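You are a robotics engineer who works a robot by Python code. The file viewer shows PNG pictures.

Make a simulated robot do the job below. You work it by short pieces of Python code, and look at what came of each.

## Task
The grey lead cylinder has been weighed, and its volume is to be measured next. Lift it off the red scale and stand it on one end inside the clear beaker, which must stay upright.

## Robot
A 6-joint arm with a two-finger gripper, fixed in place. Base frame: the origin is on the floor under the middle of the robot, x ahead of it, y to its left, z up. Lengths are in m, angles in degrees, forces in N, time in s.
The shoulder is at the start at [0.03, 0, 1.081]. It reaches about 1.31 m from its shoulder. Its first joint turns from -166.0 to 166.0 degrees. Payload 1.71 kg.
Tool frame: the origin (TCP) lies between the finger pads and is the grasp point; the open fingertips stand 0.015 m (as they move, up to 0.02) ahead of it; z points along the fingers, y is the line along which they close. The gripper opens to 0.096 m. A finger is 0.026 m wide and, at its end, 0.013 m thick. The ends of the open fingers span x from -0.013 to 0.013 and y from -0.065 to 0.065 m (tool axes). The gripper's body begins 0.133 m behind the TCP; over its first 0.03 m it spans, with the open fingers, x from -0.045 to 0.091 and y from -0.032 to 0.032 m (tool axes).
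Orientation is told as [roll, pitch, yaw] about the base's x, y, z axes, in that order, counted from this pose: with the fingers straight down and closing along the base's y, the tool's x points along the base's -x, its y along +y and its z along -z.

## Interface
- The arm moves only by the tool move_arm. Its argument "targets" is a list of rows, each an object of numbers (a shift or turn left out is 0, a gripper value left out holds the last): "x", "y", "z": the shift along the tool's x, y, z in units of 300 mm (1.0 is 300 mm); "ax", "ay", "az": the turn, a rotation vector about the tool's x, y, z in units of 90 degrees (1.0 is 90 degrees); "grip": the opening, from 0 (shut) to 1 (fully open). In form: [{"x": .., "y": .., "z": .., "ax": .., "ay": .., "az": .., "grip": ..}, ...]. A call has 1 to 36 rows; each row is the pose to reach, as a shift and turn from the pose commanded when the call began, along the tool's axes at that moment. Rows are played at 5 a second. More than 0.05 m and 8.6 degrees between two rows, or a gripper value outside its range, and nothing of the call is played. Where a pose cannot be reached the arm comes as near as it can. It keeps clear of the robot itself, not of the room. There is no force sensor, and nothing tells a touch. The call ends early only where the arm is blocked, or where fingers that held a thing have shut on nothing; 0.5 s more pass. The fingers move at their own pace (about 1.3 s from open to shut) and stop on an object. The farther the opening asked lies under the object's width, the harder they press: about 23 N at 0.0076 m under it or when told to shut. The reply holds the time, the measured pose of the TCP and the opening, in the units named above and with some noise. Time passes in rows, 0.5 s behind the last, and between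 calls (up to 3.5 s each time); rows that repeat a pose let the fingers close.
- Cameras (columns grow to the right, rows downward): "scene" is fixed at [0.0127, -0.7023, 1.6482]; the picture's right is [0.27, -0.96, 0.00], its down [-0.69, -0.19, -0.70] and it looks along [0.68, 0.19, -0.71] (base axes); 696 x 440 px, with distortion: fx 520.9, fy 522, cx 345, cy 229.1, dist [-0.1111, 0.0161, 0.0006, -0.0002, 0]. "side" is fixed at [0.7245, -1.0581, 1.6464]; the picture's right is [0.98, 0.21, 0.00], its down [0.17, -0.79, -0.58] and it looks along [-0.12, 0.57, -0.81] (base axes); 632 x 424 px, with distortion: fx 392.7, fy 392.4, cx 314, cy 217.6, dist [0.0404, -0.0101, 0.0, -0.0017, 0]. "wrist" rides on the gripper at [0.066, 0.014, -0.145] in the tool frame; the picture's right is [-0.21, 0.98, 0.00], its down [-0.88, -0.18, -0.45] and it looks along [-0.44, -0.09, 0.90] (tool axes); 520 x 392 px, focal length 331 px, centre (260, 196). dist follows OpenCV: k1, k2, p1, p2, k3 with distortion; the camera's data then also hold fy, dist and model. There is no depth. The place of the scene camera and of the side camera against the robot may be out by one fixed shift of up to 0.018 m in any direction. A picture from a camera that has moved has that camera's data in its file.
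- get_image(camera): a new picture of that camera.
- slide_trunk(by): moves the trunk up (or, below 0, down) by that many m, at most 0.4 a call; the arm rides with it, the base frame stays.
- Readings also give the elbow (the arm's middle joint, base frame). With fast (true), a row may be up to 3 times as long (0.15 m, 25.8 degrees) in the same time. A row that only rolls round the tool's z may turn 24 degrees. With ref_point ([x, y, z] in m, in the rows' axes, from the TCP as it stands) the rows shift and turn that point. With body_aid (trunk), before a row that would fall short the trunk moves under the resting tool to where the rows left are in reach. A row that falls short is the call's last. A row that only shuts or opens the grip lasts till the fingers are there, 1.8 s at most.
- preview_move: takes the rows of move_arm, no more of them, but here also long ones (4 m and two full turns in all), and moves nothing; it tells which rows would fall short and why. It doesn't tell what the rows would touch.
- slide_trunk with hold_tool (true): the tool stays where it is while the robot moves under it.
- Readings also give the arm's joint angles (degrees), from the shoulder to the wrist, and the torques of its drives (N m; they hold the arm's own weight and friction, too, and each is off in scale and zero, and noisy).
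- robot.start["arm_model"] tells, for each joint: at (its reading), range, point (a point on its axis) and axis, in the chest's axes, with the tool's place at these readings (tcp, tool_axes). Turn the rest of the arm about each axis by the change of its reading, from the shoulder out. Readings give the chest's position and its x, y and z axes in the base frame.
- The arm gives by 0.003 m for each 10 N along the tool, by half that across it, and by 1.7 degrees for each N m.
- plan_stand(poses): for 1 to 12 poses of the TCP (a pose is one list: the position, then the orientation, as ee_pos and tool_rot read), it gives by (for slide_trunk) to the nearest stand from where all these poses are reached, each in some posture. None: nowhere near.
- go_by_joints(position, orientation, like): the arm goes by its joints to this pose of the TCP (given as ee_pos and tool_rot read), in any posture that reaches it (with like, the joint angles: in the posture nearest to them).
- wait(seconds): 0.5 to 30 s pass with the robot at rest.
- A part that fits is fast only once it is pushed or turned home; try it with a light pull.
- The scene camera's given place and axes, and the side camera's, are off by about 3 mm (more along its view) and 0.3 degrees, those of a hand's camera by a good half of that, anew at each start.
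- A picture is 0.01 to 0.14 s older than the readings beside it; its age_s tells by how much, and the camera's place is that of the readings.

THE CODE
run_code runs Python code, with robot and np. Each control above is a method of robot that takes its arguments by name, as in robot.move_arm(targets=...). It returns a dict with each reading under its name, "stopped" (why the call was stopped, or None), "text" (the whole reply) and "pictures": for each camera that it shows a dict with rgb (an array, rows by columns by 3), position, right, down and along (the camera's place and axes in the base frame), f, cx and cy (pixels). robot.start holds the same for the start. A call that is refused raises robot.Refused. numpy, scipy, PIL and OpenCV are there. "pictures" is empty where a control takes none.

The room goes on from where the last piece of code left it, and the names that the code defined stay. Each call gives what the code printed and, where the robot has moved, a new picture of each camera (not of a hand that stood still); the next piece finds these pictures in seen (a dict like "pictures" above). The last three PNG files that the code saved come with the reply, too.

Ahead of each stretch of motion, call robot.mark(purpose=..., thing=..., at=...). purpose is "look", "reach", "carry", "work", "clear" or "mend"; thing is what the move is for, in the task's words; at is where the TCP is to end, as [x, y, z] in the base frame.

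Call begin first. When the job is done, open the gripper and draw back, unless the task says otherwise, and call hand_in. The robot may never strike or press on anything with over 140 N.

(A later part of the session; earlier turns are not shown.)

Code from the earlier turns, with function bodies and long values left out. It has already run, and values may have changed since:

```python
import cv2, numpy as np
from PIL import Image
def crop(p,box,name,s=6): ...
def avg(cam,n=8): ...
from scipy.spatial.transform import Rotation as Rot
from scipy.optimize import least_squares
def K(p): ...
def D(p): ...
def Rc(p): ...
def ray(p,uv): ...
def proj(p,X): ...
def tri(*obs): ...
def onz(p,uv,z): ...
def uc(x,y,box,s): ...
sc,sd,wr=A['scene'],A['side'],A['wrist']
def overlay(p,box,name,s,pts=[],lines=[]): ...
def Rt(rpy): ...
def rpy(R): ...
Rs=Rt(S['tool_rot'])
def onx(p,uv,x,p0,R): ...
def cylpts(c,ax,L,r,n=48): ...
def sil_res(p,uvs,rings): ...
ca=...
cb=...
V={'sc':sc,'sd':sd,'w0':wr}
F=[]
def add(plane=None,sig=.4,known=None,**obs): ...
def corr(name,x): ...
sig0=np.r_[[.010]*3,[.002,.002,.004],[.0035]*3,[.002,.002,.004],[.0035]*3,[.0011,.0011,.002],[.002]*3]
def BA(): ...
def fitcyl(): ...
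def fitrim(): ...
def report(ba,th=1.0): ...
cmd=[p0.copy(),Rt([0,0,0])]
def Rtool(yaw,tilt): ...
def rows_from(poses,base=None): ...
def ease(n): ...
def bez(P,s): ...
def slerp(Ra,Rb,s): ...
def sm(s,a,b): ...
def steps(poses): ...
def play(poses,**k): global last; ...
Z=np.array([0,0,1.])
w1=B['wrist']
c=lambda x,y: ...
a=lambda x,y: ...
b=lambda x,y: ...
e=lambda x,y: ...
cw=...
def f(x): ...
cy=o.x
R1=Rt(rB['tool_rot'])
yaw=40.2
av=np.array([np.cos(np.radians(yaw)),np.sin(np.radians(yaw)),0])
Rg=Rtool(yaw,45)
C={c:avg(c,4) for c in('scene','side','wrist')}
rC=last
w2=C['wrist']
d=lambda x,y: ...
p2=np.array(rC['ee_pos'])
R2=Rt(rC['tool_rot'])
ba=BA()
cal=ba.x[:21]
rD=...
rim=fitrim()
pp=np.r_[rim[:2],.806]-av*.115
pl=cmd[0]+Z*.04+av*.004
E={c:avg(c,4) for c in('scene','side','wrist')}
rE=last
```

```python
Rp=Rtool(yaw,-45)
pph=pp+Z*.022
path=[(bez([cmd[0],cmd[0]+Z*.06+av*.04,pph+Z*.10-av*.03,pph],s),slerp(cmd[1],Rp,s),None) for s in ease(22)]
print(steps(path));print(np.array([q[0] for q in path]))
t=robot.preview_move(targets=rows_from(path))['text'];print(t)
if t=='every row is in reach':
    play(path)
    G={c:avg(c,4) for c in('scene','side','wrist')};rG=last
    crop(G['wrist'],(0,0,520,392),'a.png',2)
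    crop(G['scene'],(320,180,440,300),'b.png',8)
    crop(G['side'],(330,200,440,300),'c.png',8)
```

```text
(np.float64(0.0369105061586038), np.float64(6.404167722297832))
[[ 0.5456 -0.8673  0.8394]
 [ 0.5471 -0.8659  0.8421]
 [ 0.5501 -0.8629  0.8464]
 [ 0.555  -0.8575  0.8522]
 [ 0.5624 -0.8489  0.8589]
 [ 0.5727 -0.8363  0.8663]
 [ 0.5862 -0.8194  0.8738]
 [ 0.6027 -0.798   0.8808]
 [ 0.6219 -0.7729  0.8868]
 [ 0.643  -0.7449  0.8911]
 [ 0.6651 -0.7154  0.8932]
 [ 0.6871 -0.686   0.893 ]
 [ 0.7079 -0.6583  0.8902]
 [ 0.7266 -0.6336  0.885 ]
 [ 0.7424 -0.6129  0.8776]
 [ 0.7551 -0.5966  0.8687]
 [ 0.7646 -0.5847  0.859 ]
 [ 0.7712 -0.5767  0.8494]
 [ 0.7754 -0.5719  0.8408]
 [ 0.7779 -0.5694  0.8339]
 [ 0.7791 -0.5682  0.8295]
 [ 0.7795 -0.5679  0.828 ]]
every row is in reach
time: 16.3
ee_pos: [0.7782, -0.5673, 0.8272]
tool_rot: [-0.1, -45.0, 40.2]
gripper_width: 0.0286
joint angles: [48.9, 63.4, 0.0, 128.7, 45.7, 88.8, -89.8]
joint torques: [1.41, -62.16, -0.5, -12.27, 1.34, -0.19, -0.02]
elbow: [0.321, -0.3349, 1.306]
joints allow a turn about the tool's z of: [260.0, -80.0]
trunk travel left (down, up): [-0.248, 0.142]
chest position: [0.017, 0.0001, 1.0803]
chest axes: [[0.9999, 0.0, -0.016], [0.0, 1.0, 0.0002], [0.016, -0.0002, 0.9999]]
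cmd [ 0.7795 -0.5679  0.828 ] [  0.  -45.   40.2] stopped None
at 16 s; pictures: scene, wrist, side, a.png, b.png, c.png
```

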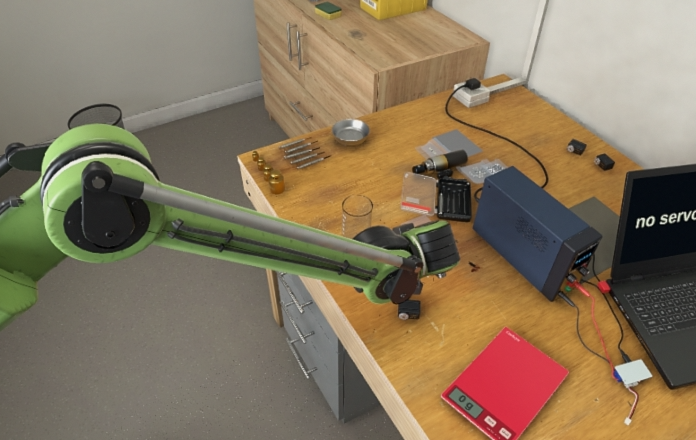

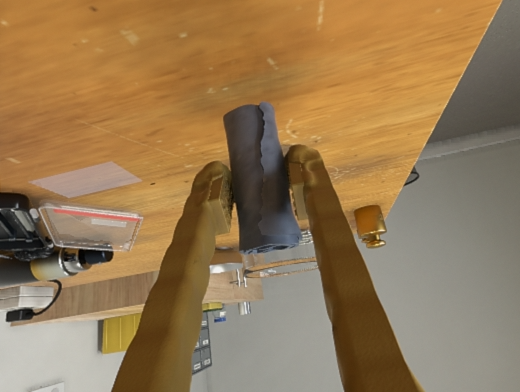

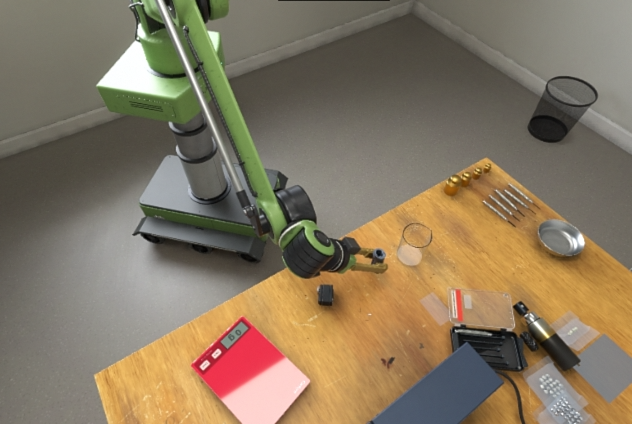

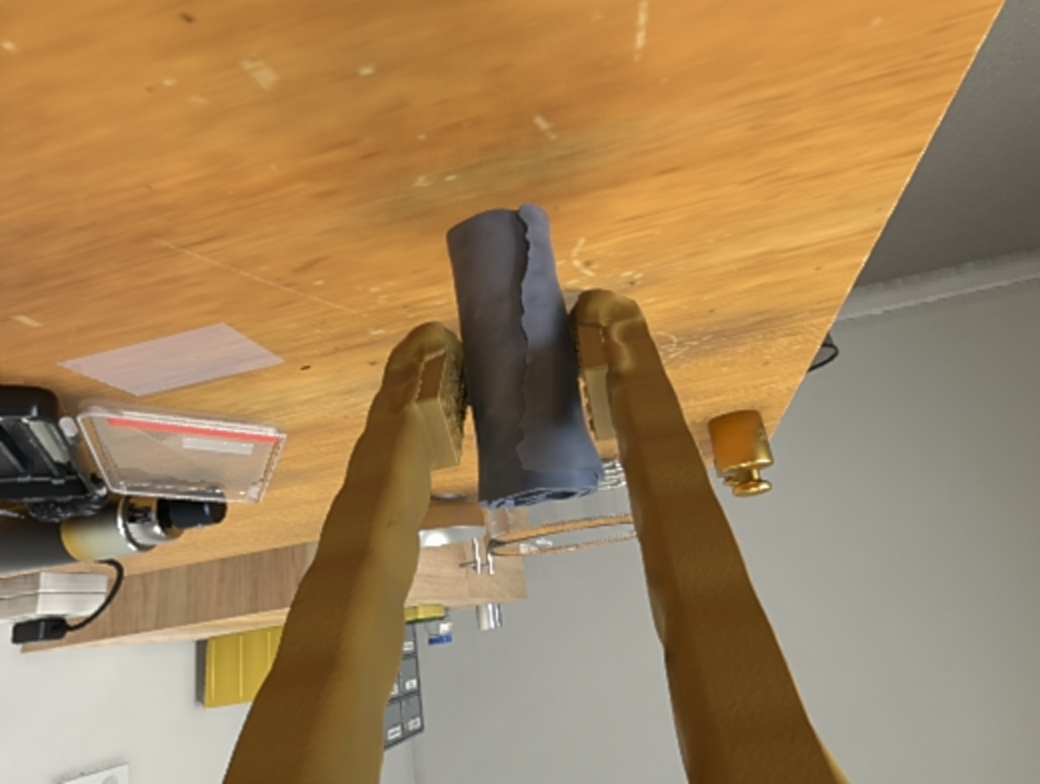

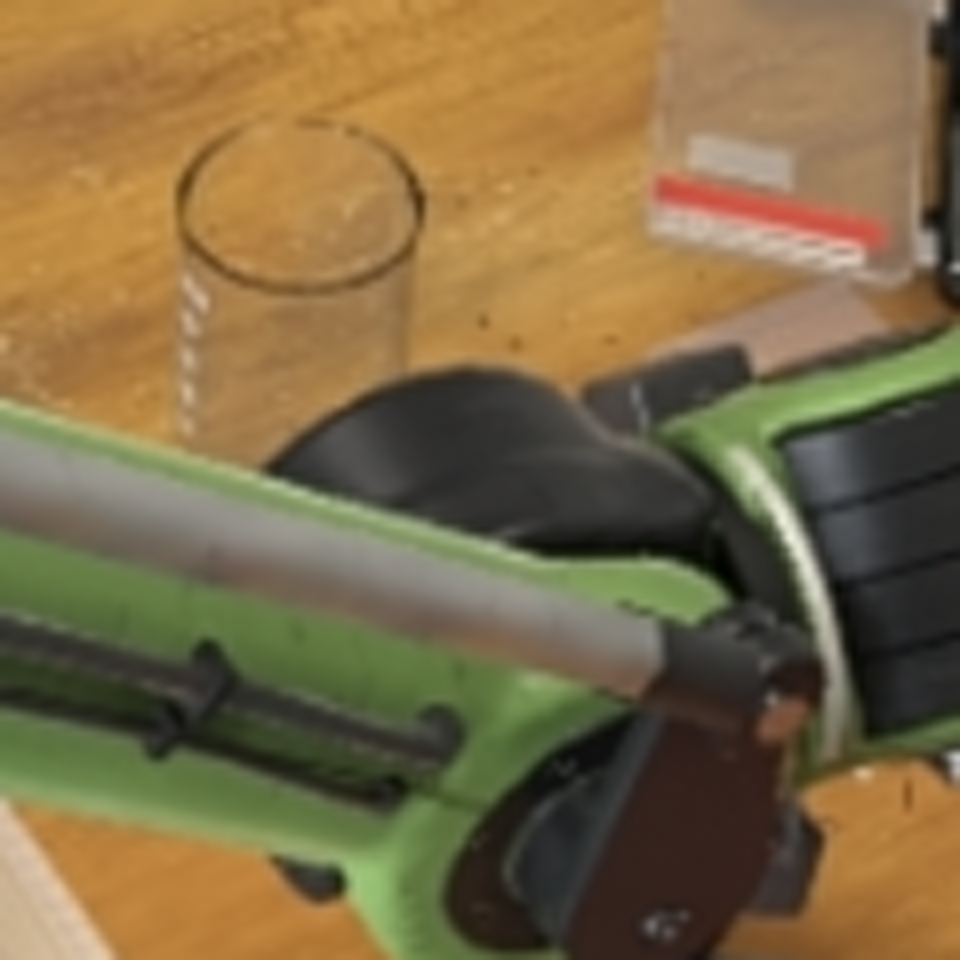

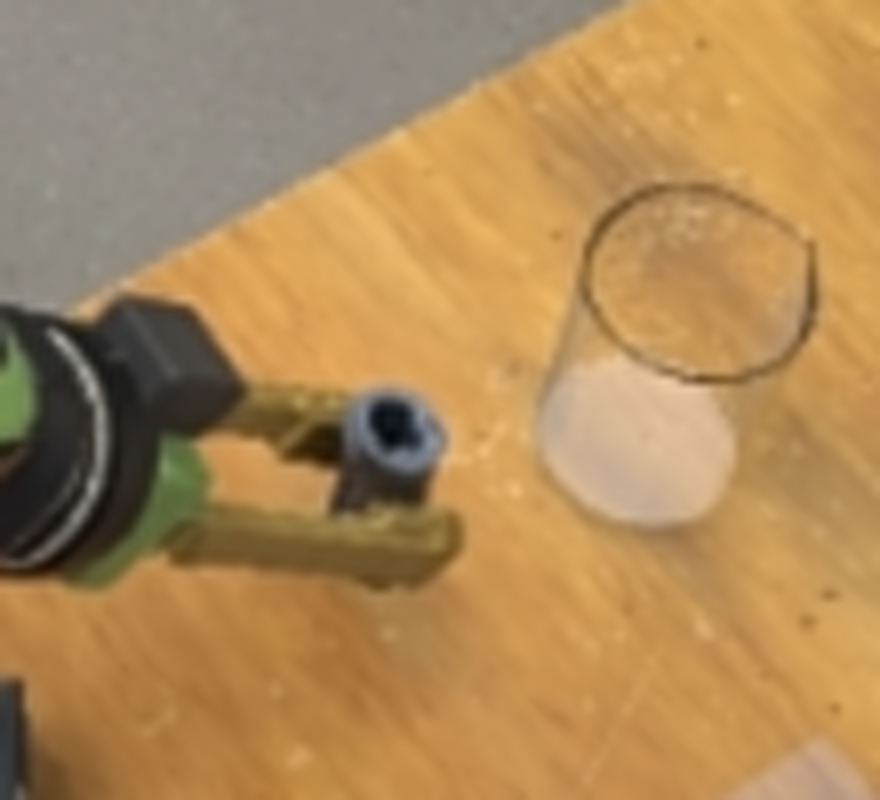

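```python
w4=G['wrist'];V['w4']=w4
def ortho(p,z,x0,x1,y0,y1,res=.0004):
    xs=np.arange(x0,x1,res);ys=np.arange(y1,y0,-res)
    X=np.stack(np.meshgrid(xs,ys)+(np.full((len(ys),len(xs)),z),),-1) if isinstance(np.meshgrid(xs,ys),tuple) else np.stack(np.meshgrid(xs,ys)+[np.full((len(ys),len(xs)),z)],-1)
    uv=proj(p,X.reshape(-1,3)).reshape(len(ys),len(xs),2).astype(np.float32)
    return cv2.remap(p['rgb'],uv[...,0],uv[...,1],cv2.INTER_CUBIC)
box=(.70,.98,-.70,-.42)
for n,k in zip('abc',('sc','sd','w4')):
    Image.fromarray(ortho(corr(k,cal),ba.x[21],*box)).save(n+'.png')
```

```text
at 16 s; pictures: a.png, b.png, c.png
```

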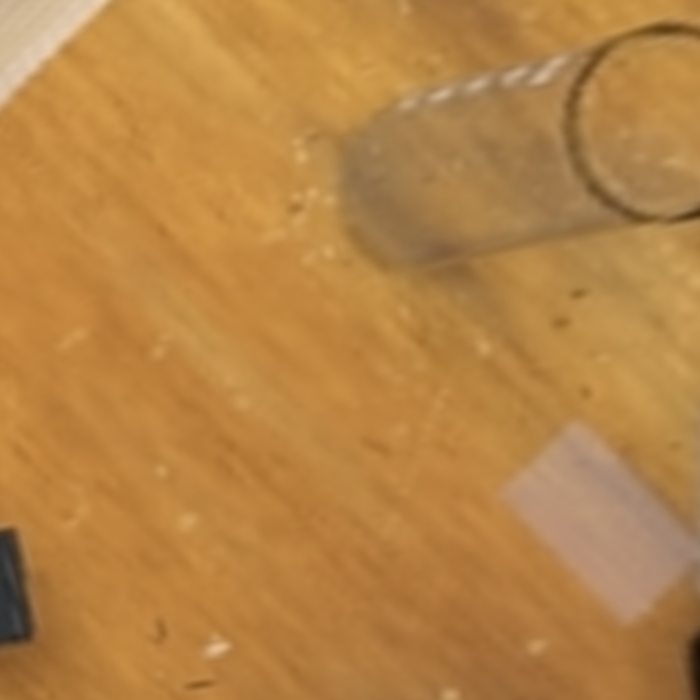

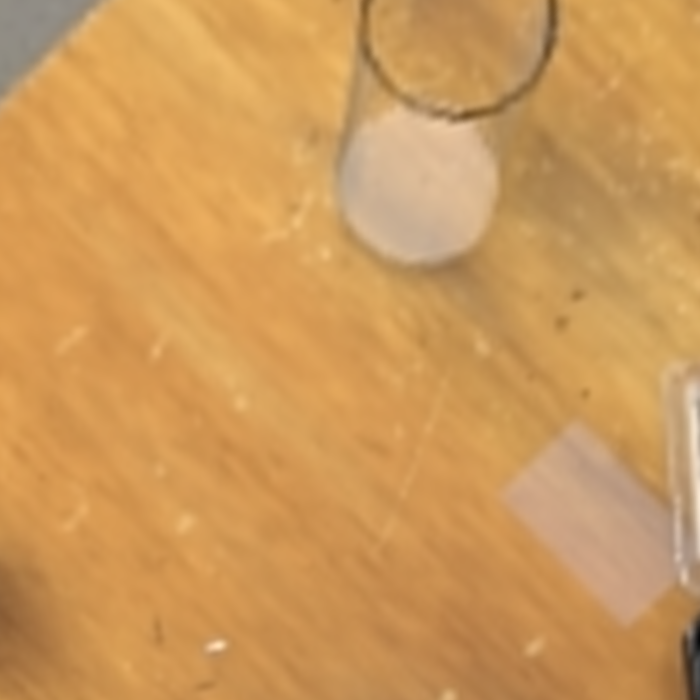

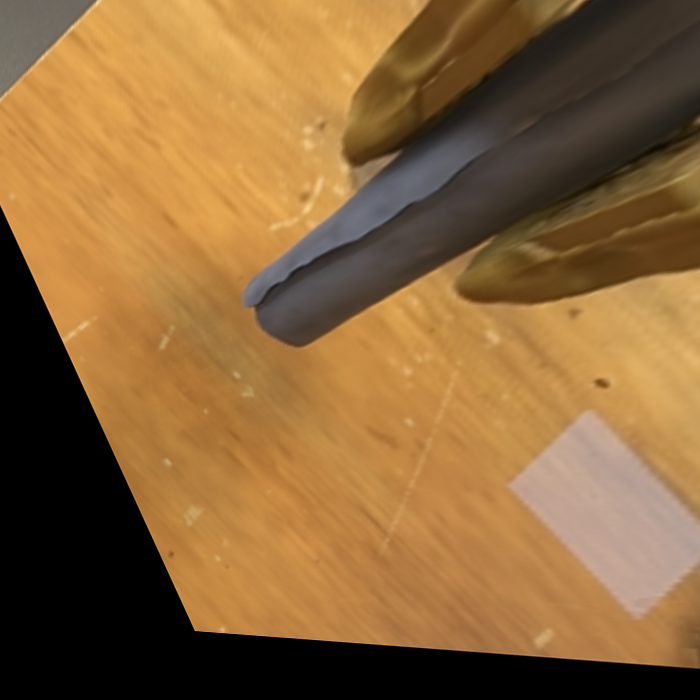

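```python
zt=ba.x[21]
def ou(k,x,y,cal=cal,zt=zt,box=box,res=.0004): return tuple(proj(corr(k,cal),[box[0]+x*res,box[3]-y*res,zt])[0])
for s1,s2,s3 in [((162,470),(160,470),(168,462)),((187,521),(184,523),(193,515)),((160,349),(158,348),(165,341)),((241,402),(240,401),(248,392)),((484,347),(482,347),(492,339)),((586,391),(585,393),(601,383)),((562,322),(561,322),(574,314)),((536,647),(534,648),(543,638)),((500,495),(499,496),(508,486)),((578,420),(577,420),(592,408)),((628,626),(627,628),(638,619))]:
    add('table',sig=.5,sc=ou('sc',*s1),sd=ou('sd',*s2),w4=ou('w4',*s3))
PV={}
def corr(name,x,pv=None):
    p=dict(V[name]); i={'sc':3,'sd':9}.get(name[:2],15)
    e=(PV if pv is None else pv).get(name,np.zeros(6))
    Rm=Rc(p);U,_,W=np.linalg.svd(Rm);Rm=U@W
    pos=p['position']+Rm.T@(x[i:i+3]+e[:3])+(x[:3] if i<15 else 0)
    Rm=Rot.from_rotvec(x[i+3:i+6]+e[3:]).as_matrix()@Rm
    p.update(position=pos,right=Rm[0],down=Rm[1],along=Rm[2]);return p
def BA():
    W=[k for k in V if k[0]=='w'];n=len(F)*3
    X0=[f['known'] if f['known'] is not None else tri(*[(V[k],uv) for k,uv in f['obs'].items()])[0] for f in F]
    def res(x):
        e=x[23+n:].reshape(-1,6);pv=dict(zip(W,e))
        C={k:corr(k,x,pv) for k in V};r=[x[:21]/sig0,(e/np.r_[[.0005]*3,[.0015]*3]).ravel()]
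        XX=x[23:23+n].reshape(-1,3)
        for k in V:
            id_=[i for i,f in enumerate(F) if k in f['obs']]
            if id_: r.append(((proj(C[k],XX[id_])-[F[i]['obs'][k] for i in id_])/np.array([[F[i]['sig']] for i in id_])).ravel())
        for f,X in zip(F,XX):
            if f['plane']: r.append([(X[2]-x[21 if f['plane']=='table' else 22])/.0003])
            if f['known'] is not None: r.append((X-f['known'])/.001)
        return np.concatenate(r)
    o=least_squares(res,np.r_[np.zeros(21),.75,.767,np.ravel(X0),np.zeros(6*len(W))],x_scale=.003)
    o=least_squares(res,o.x,x_scale=.003,loss='soft_l1',f_scale=2)
    sdv=np.sqrt(np.diag(np.linalg.inv(o.jac.T@o.jac)))
    print('shift',o.x[:3],'planes',o.x[21:23],'+-',sdv[21:23],'rms',np.sqrt(np.mean(o.fun**2)),'max',abs(o.fun).max());print(np.round(o.x[:21]/sig0,1))
    PV.update(dict(zip(W,o.x[23+n:].reshape(-1,6))));o.x=o.x[:23+n]
    return o
ba=BA();report(ba,.9);cal=ba.x[:21];print(PV)
scc,sdc=corr('sc',cal),corr('sd',cal);rim=fitrim()
w1c=corr('w1',cal)
def f(x):
    rg=cylpts(x[:3],[np.cos(x[3]),np.sin(x[3]),x[6]],x[4],x[5])
    return np.r_[sil_res(scc,ca,rg),sil_res(sdc,cb,rg),sil_res(w1c,cw,rg)]
o=least_squares(f,np.r_[cy[:6],0],x_scale=[.01,.01,.01,.1,.01,.01,.1]);print('cyl',o.x,np.degrees(o.x[3]));cy=o.x
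pD=(np.array(rC['ee_pos'])+rD['ee_pos'])/2
cin=Rg.T@(cy[:3]-pD);ain=Rg.T@np.r_[np.cos(cy[3]),np.sin(cy[3]),0];print(cin,ain)
p4=np.array(rG['ee_pos']);R4=Rt(rG['tool_rot'])
L=cylpts(p4+R4@cin,R4@ain,cy[4],cy[5]);print('centre',p4+R4@cin,'bottom',L[1][:,2].mean())
overlay(corr('w4',cal),(160,80,380,300),'a.png',4,[p4],L+cylpts(rim[:3]-Z*.047,Z,.094,rim[3]))
overlay(sdc|{'rgb':G['side']['rgb']},(350,230,410,290),'b.png',14,[p4],L)
p3=np.array(rE['ee_pos']);R3=Rt(rE['tool_rot'])
overlay(sdc|{'rgb':E['side']['rgb']},(205,335,275,400),'c.png',12,[p3],cylpts(p3+R3@cin,R3@ain,cy[4],cy[5]))
```

```text
shift [0.0094 0.004  0.0086] planes [0.7613 0.7783] +- [0.0009 0.0009] rms 0.388333974044949 max 1.409057207398331
[ 0.9  0.4  0.9  0.2 -0.1 -0.4 -0.2 -0.5  1.4  0.3 -0.2  0.4  0.2 -0.3
 -0.2  0.2 -0.5 -0.6 -0.5 -0.1  0.2]
17 [ 0.5112 -0.2497  1.0928] {'sc': array([0.3, 0.7]), 'sd': array([0.1, 1.1])} 0
{'w0': array([ 0.0001,  0.    ,  0.0001, -0.0001, -0.0005,  0.0003]), 'w1': array([-0.    ,  0.0001,  0.0003,  0.0004, -0.0005,  0.    ]), 'w2': array([ 0.0001, -0.0001, -0.0003, -0.0001,  0.0007, -0.0002]), 'w4': array([-0.0001, -0.0002, -0.0001, -0.0007,  0.0002,  0.0001])}
rim [ 0.8667 -0.4923  0.8551  0.0346]
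cyl [ 0.534  -0.877   0.7909  0.7062  0.0728  0.0142  0.0033] 40.46055243974586
[ 0.0009 -0.0012  0.0117] [-0.7071  0.0045 -0.7071]
centre [ 0.7848 -0.5633  0.8183] bottom 0.7818499501734192
at 16 s; pictures: a.png, b.png, c.png
```

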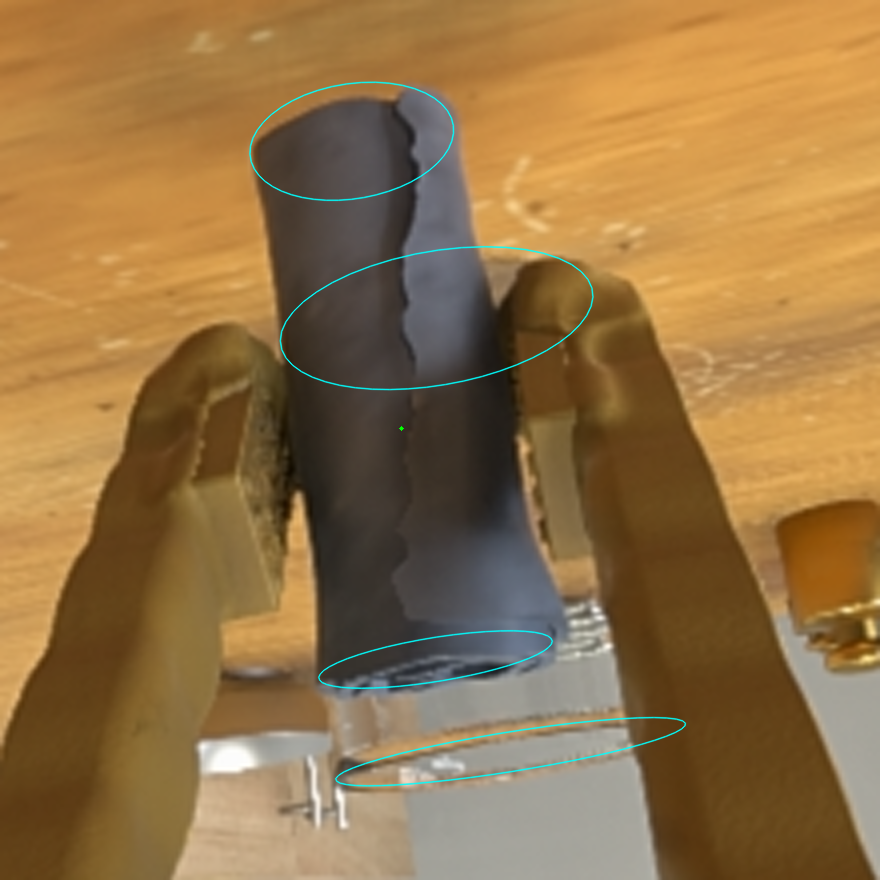

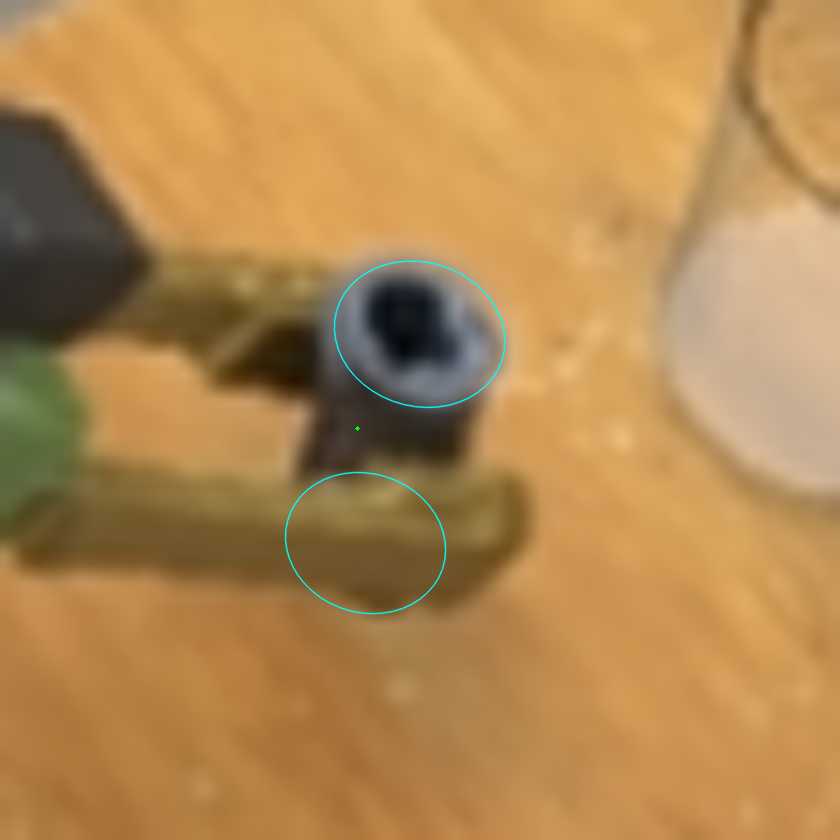

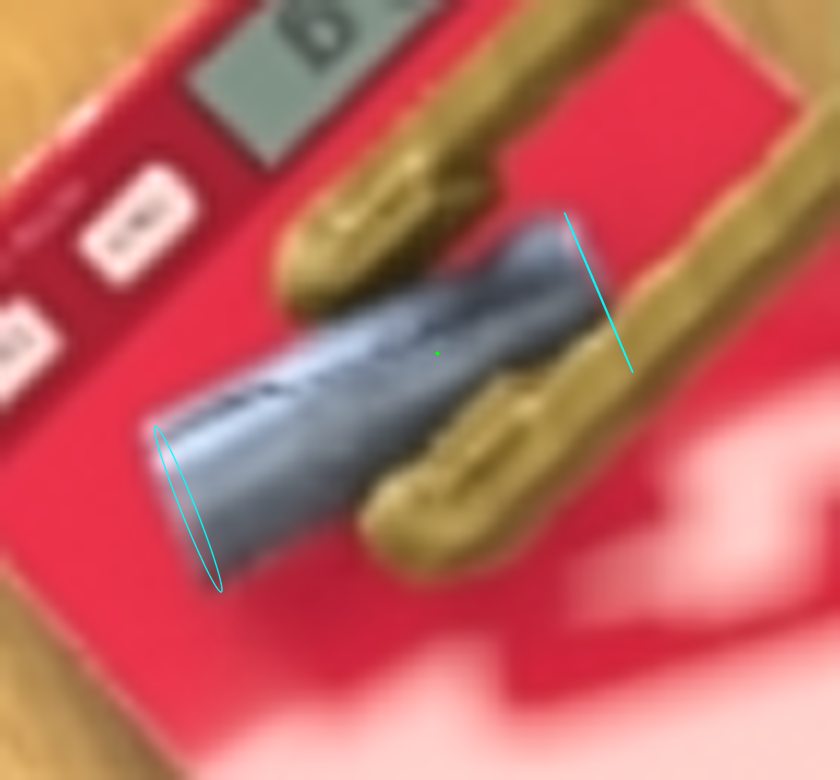

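```python
pp=cmd[0]-Z*.0208
robot.mark(purpose='carry',thing='grey lead cylinder',at=[float(v) for v in pp])
play([(bez([cmd[0],pp,pp],s),cmd[1],None) for s in (.08,.26,.5,.75,1)])
H={c:avg(c,4) for c in('side','wrist')};rH=last
crop(H['wrist'],(160,60,380,280),'a.png',4)
crop(G['wrist'],(160,60,380,280),'b.png',4)
```

```text
time: 17.4
ee_pos: [0.7781, -0.5685, 0.8076]
tool_rot: [-0.2, -45.1, 40.1]
gripper_width: 0.0286
joint angles: [48.9, 65.1, 0.0, 129.8, 45.8, 88.9, -89.8]
joint torques: [1.71, -59.08, -0.48, -10.09, 0.41, 0.21, -0.09]
elbow: [0.3253, -0.3409, 1.2938]
joints allow a turn about the tool's z of: [260.0, -80.0]
trunk travel left (down, up): [-0.248, 0.142]
chest position: [0.0167, 0.0003, 1.0803]
chest axes: [[0.9999, 0.0, -0.0156], [0.0, 1.0, 0.0], [0.0156, 0.0, 0.9999]]
cmd [ 0.7795 -0.5679  0.8072] [  0.  -45.   40.2] stopped None
at 17 s; pictures: scene, wrist, side, a.png, b.png
```

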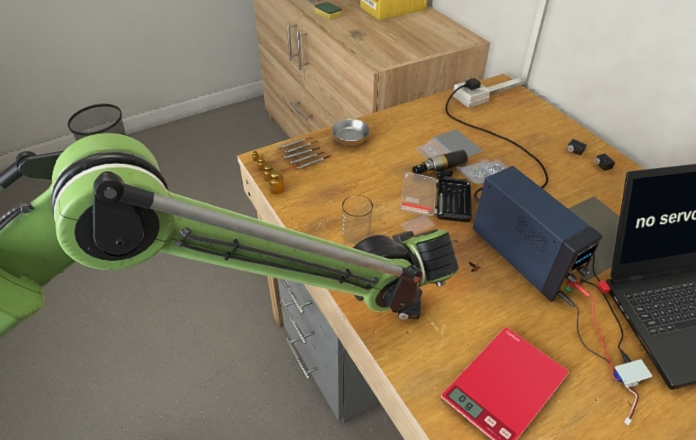

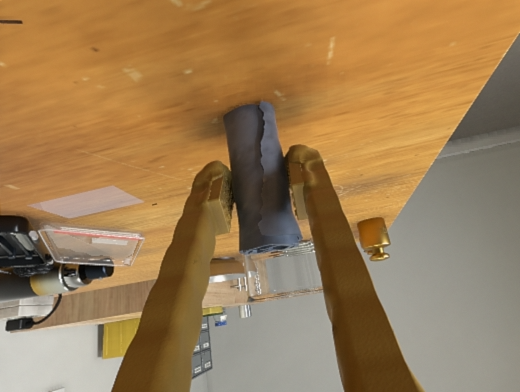

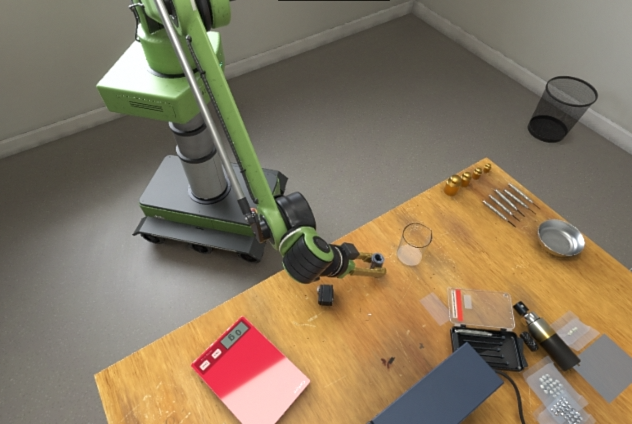

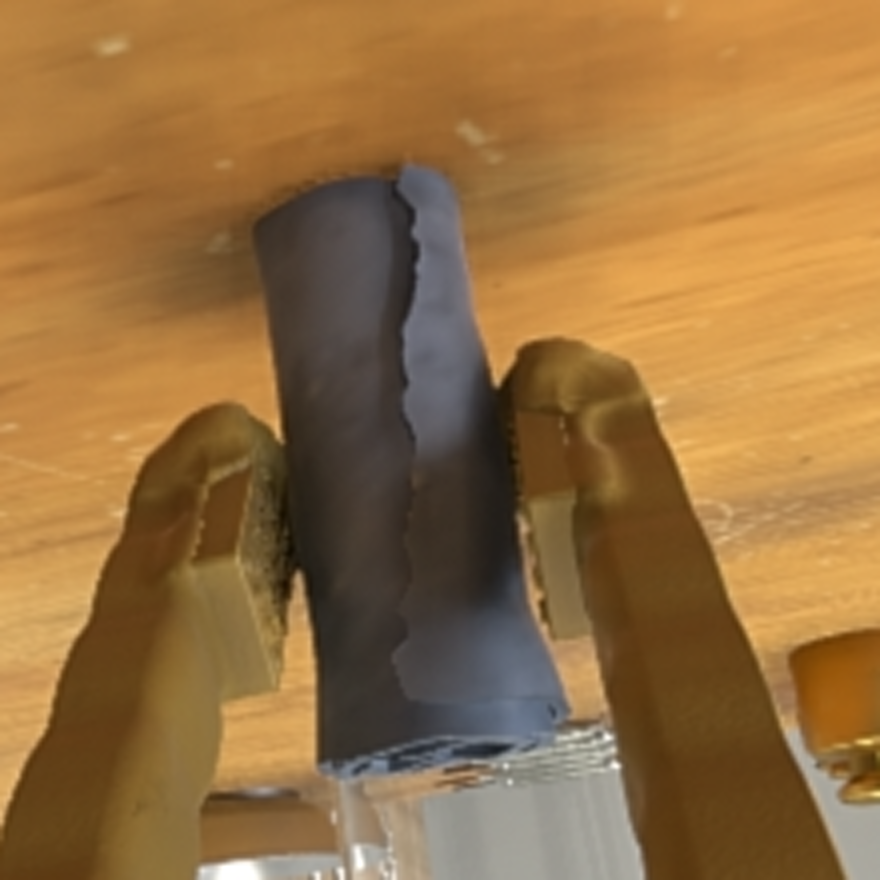

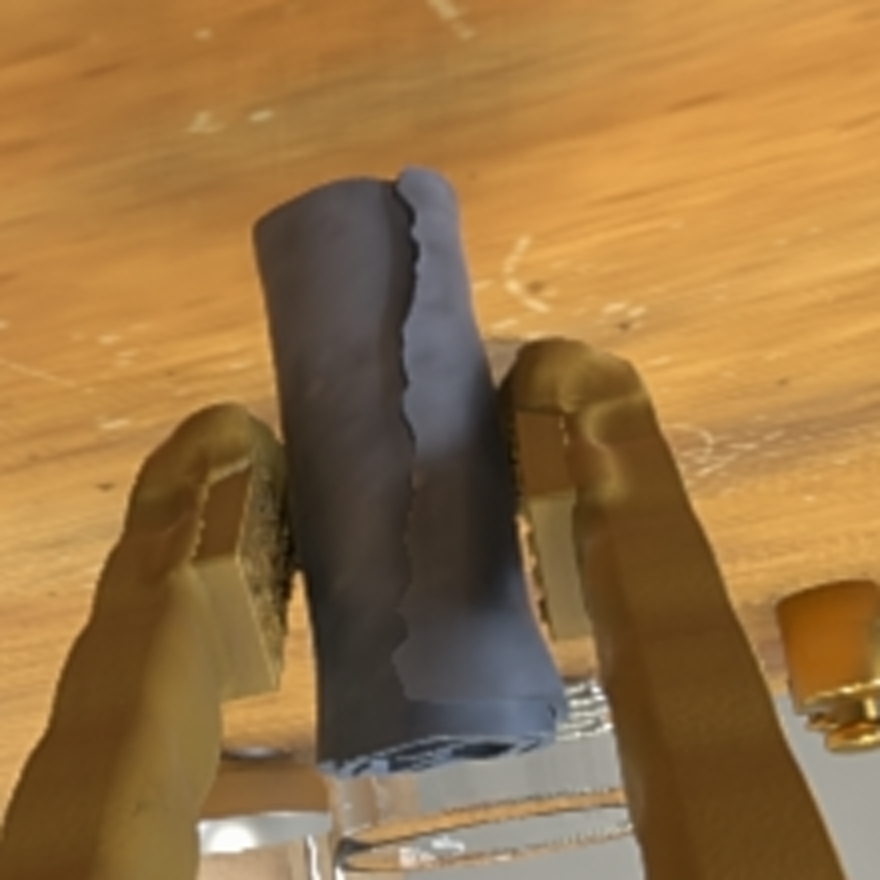

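```python
robot.mark(purpose='clear',thing='grey lead cylinder',at=[float(v) for v in cmd[0]])
play([(cmd[0],cmd[1],.048)])
I={c:avg(c,6) for c in('side','wrist')};rI=last
V['w5']=I['wrist']
crop(I['wrist'],(140,60,400,320),'a.png',4)
im=ortho(sdc|{'rgb':I['side']['rgb']},.835,.755,.815,-.594,-.534,res=.0001)
cv2.circle(im,(300,300),143,(0,255,255),1)
im2=ortho(sdc|{'rgb':G['side']['rgb']},.855,.755,.815,-.594,-.534,res=.0001)
cv2.circle(im2,(300,300),143,(0,255,255),1)
Image.fromarray(np.hstack([im,im2])).save('b.png')
```

```text
time: 18.2
ee_pos: [0.7783, -0.5685, 0.8062]
tool_rot: [0.0, -45.1, 40.1]
gripper_width: 0.0475
joint angles: [48.9, 65.2, 0.0, 130.0, 45.8, 88.9, -89.8]
joint torques: [1.76, -60.63, -0.38, -11.23, 0.84, -0.02, -0.11]
elbow: [0.3253, -0.344, 1.2926]
joints allow a turn about the tool's z of: [260.0, -80.0]
trunk travel left (down, up): [-0.248, 0.142]
chest position: [0.0169, 0.0002, 1.0803]
chest axes: [[0.9999, 0.0, -0.0158], [0.0, 1.0, 0.0001], [0.0158, -0.0001, 0.9999]]
cmd [ 0.7795 -0.5679  0.8072] [  0.  -45.   40.2] stopped None
at 18 s; pictures: scene, wrist, side, a.png, b.png
```

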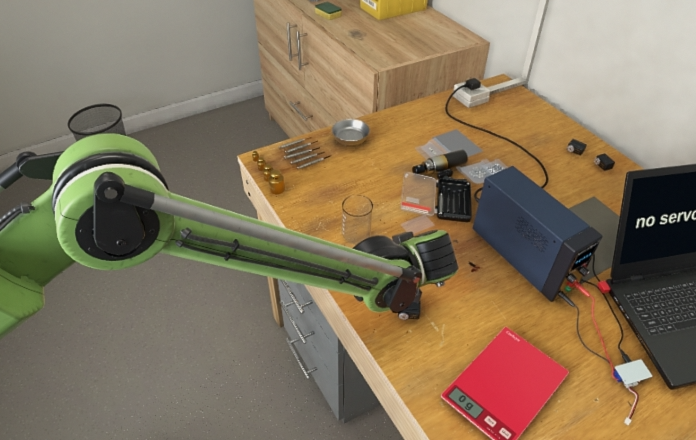

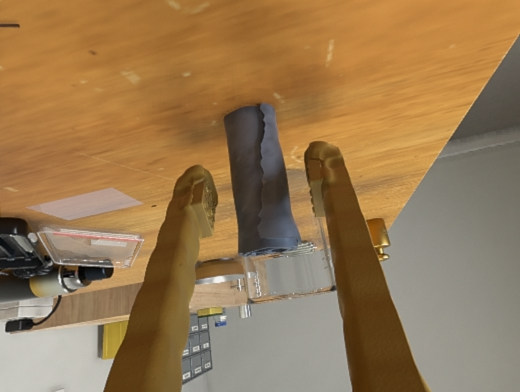

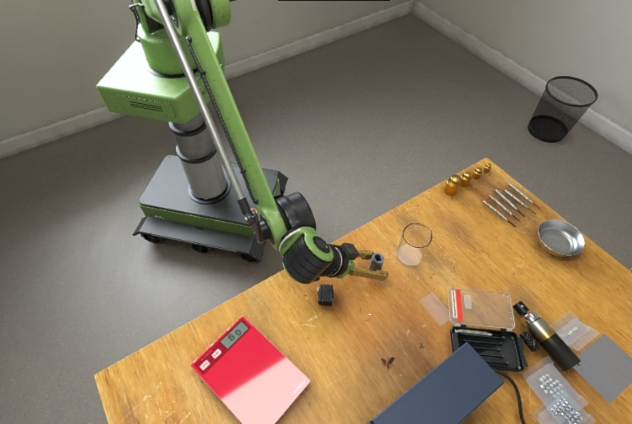

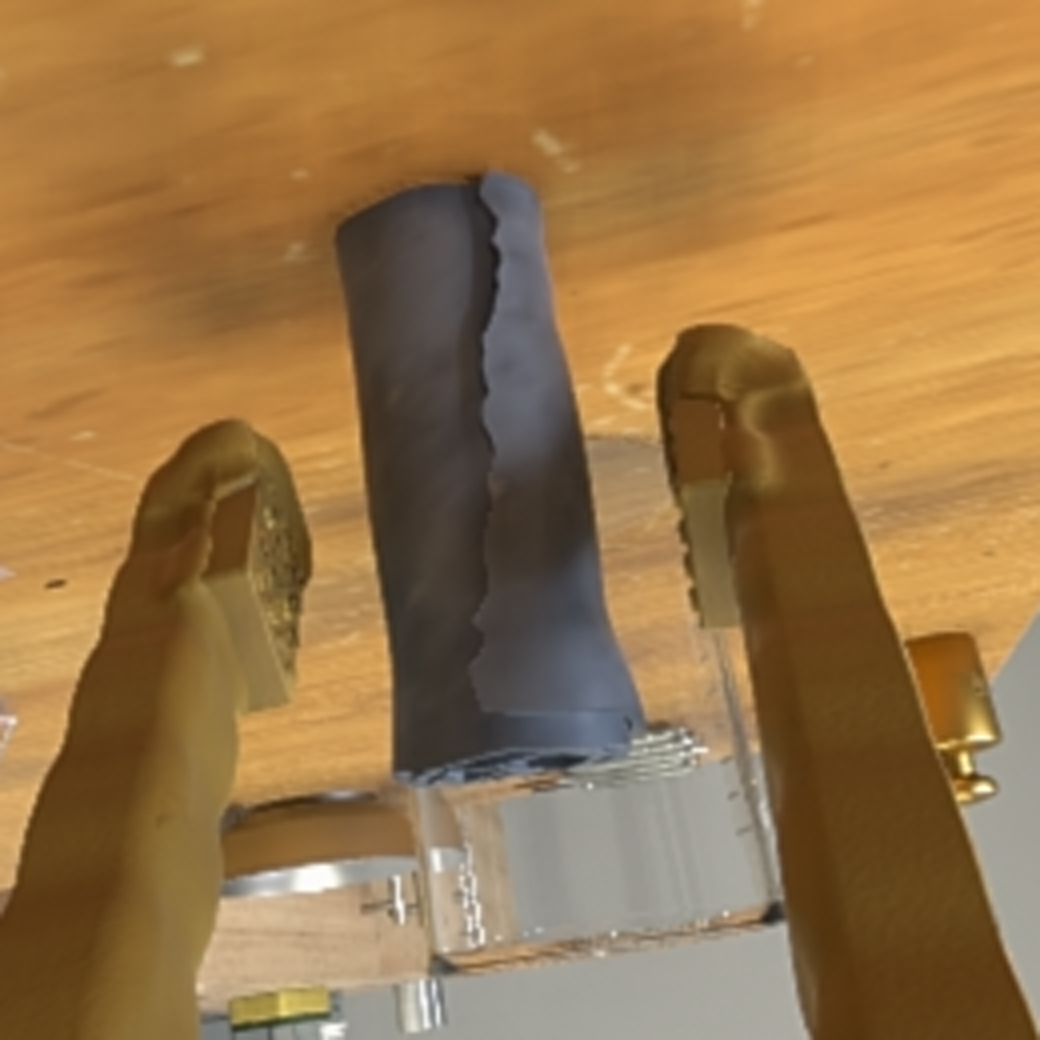

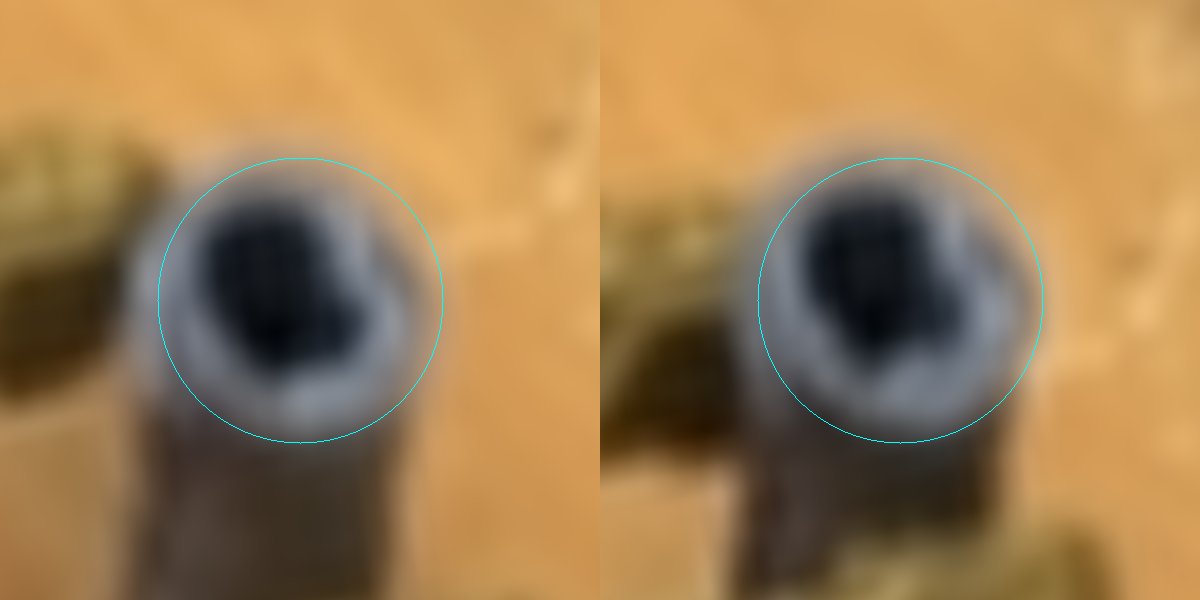

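```python
w5c=corr('w5',cal);e=lambda x,y:uc(x,y,(140,60),4)
def axdist(p,uv,c):
    o,d=ray(p,uv);n=np.array([-d[1],d[0]]);n/=np.linalg.norm(n);t=((c[:2]-o[:2])@d[:2])/(d[:2]@d[:2])
    return round(float((o[:2]-c[:2])@n),4),round(float(o[2]+t*d[2]),4)
for q in [(410,795),(420,870),(430,945),(430,970),(735,690),(760,810),(778,890),(786,915)]: print(q,axdist(w5c,e(*q),rim))
cs=np.array([.7836,-.5633,.8])
for q in [(337,240),(355,370),(368,490),(385,620),(393,700),(393,770),(540,205),(555,320),(582,430),(598,550),(607,620),(642,720)]: print(q,axdist(w5c,e(*q),cs))
for q in [(500,750),(520,778),(440,186),(490,172)]:
    o,d=ray(w5c,e(*q));print(q,[np.round(o+d*(((cs[:2]+s*av[:2]*.0135)-o[:2])@av[:2])/(d[:2]@av[:2]),4) for s in(-1,1)])
crop(I['wrist'],(225,200,350,315),'a.png',8)
d=lambda x,y:uc(x,y,(160,80),5);V['w3']=E['wrist'];w3c=corr('w3',cal)
for q in [(805,370),(845,460),(900,600),(975,800),(1050,990),(165,505),(140,590),(100,690),(50,800),(5,910)]: print(q,onx(w3c,d(*q),.007,p3,R3))
```

```text
(410, 795) (-0.0342, 0.8208)
(420, 870) (-0.0341, 0.8356)
(430, 945) (-0.034, 0.8498)
(430, 970) (-0.0346, 0.8543)
(735, 690) (0.0336, 0.8106)
(760, 810) (0.0335, 0.8345)
(778, 890) (0.0337, 0.8497)
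(786, 915) (0.0342, 0.8544)
(337, 240) (-0.0145, 0.761)
(355, 370) (-0.0143, 0.781)
(368, 490) (-0.0146, 0.7982)
(385, 620) (-0.0145, 0.8157)
(393, 700) (-0.0148, 0.8258)
(393, 770) (-0.0158, 0.8343)
(540, 205) (0.0139, 0.7605)
(555, 320) (0.013, 0.7782)
(582, 430) (0.0139, 0.7946)
(598, 550) (0.0131, 0.8109)
(607, 620) (0.0126, 0.82)
(642, 720) (0.0145, 0.8329)
(500, 750) [array([ 0.7742, -0.5731,  0.836 ]), array([ 0.7967, -0.5579,  0.8311])]
(520, 778) [array([ 0.7731, -0.5718,  0.8394]), array([ 0.7954, -0.5563,  0.8352])]
(440, 186) [array([ 0.7721, -0.5706,  0.7634]), array([ 0.7942, -0.5549,  0.745 ])]
(490, 172) [array([ 0.7678, -0.5656,  0.763 ]), array([ 0.7892, -0.549 ,  0.7445])]
(805, 370) [0.007  0.0325 0.0116]
(845, 460) [ 0.007   0.0321 -0.0118]
(900, 600) [ 0.007   0.0311 -0.0382]
(975, 800) [ 0.007   0.03   -0.0636]
(1050, 990) [ 0.007   0.0294 -0.0802]
(165, 505) [ 0.007  -0.033   0.0093]
(140, 590) [ 0.007  -0.0317 -0.0105]
(100, 690) [ 0.007  -0.0313 -0.0287]
(50, 800) [ 0.007  -0.0316 -0.0445]
(5, 910) [ 0.007  -0.0314 -0.0574]
at 18 s; pictures: a.png
```

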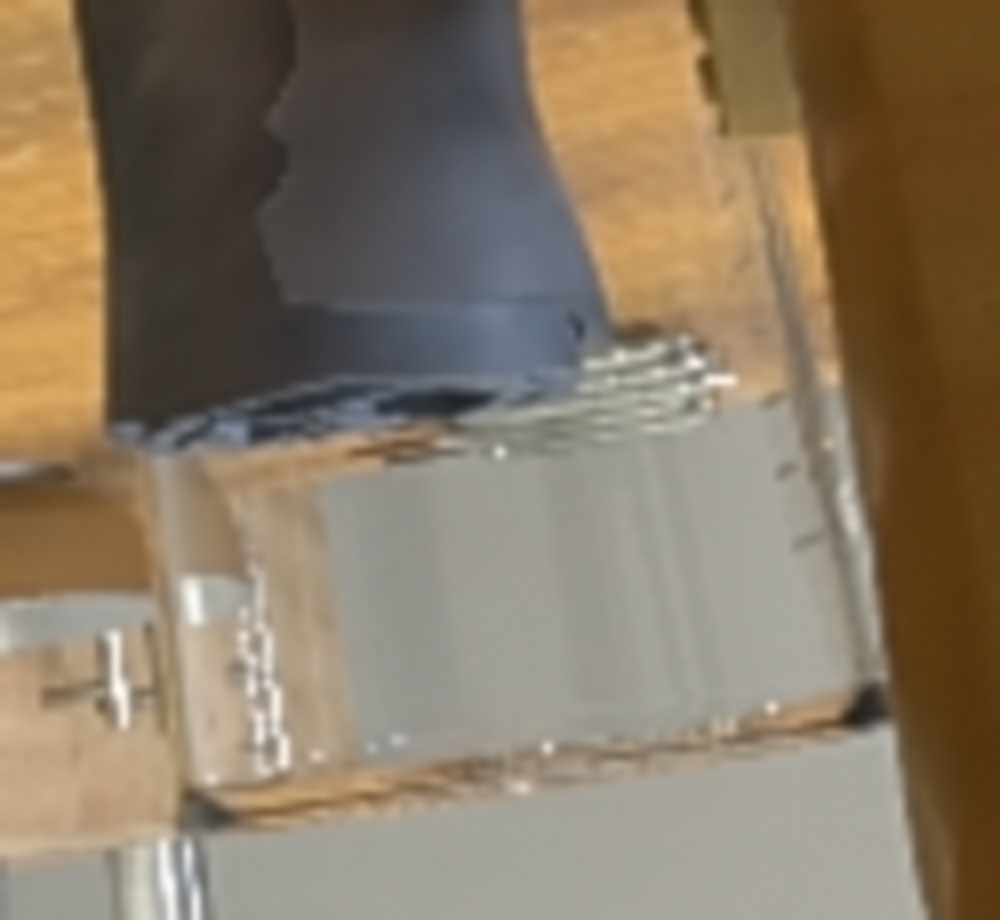

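```python
cs=np.array([.7838,-.5638,.8])
yaw2=-50.
pr=np.r_[cs[:2],.838]
off0=Rot.from_euler('z',-yaw,degrees=True).apply(cmd[0]-cs)
path=[]
for s in ease(20):
    y=yaw+(yaw2-yaw)*s
    q=cs+Rot.from_euler('z',y,degrees=True).apply(off0*(1-s));q[2]=cmd[0][2]+(pr[2]-cmd[0][2])*s
    path.append((q,Rtool(y,-45*(1-s)),None))
print(off0,steps(path))
t=robot.preview_move(targets=rows_from(path))['text'];print(t)
if t=='every row is in reach':
    robot.mark(purpose='reach',thing='grey lead cylinder',at=[float(v) for v in pr])
    play(path)
    J={c:avg(c,6) for c in('scene','side','wrist')};rJ=last
    crop(J['wrist'],(160,90,380,260),'a.png',5)
    crop(J['scene'],(320,180,440,300),'b.png',8)
    crop(J['side'],(330,200,440,300),'c.png',8)
```

```text
[-0.006  -0.0004  0.0072] (np.float64(0.002485353309241853), np.float64(7.883459149340433))
every row is in reach
time: 22.6
ee_pos: [0.7831, -0.563, 0.8384]
tool_rot: [-0.3, -0.1, -49.9]
gripper_width: 0.0475
joint angles: [37.4, 59.2, 0.0, 120.4, 0.2, 89.3, 12.5]
joint torques: [1.29, -61.42, 0.02, -11.78, 0.11, -0.15, -0.1]
elbow: [0.3694, -0.2618, 1.3334]
joints allow a turn about the tool's z of: [160.0, -180.0]
trunk travel left (down, up): [-0.248, 0.142]
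chest position: [0.0169, 0.0003, 1.0803]
chest axes: [[0.9999, 0.0, -0.0158], [0.0, 1.0, 0.0], [0.0158, 0.0, 0.9999]]
cmd [ 0.7838 -0.5638  0.838 ] [  0.   0. -50.] stopped None
at 23 s; pictures: scene, wrist, side, a.png, b.png, c.png
```

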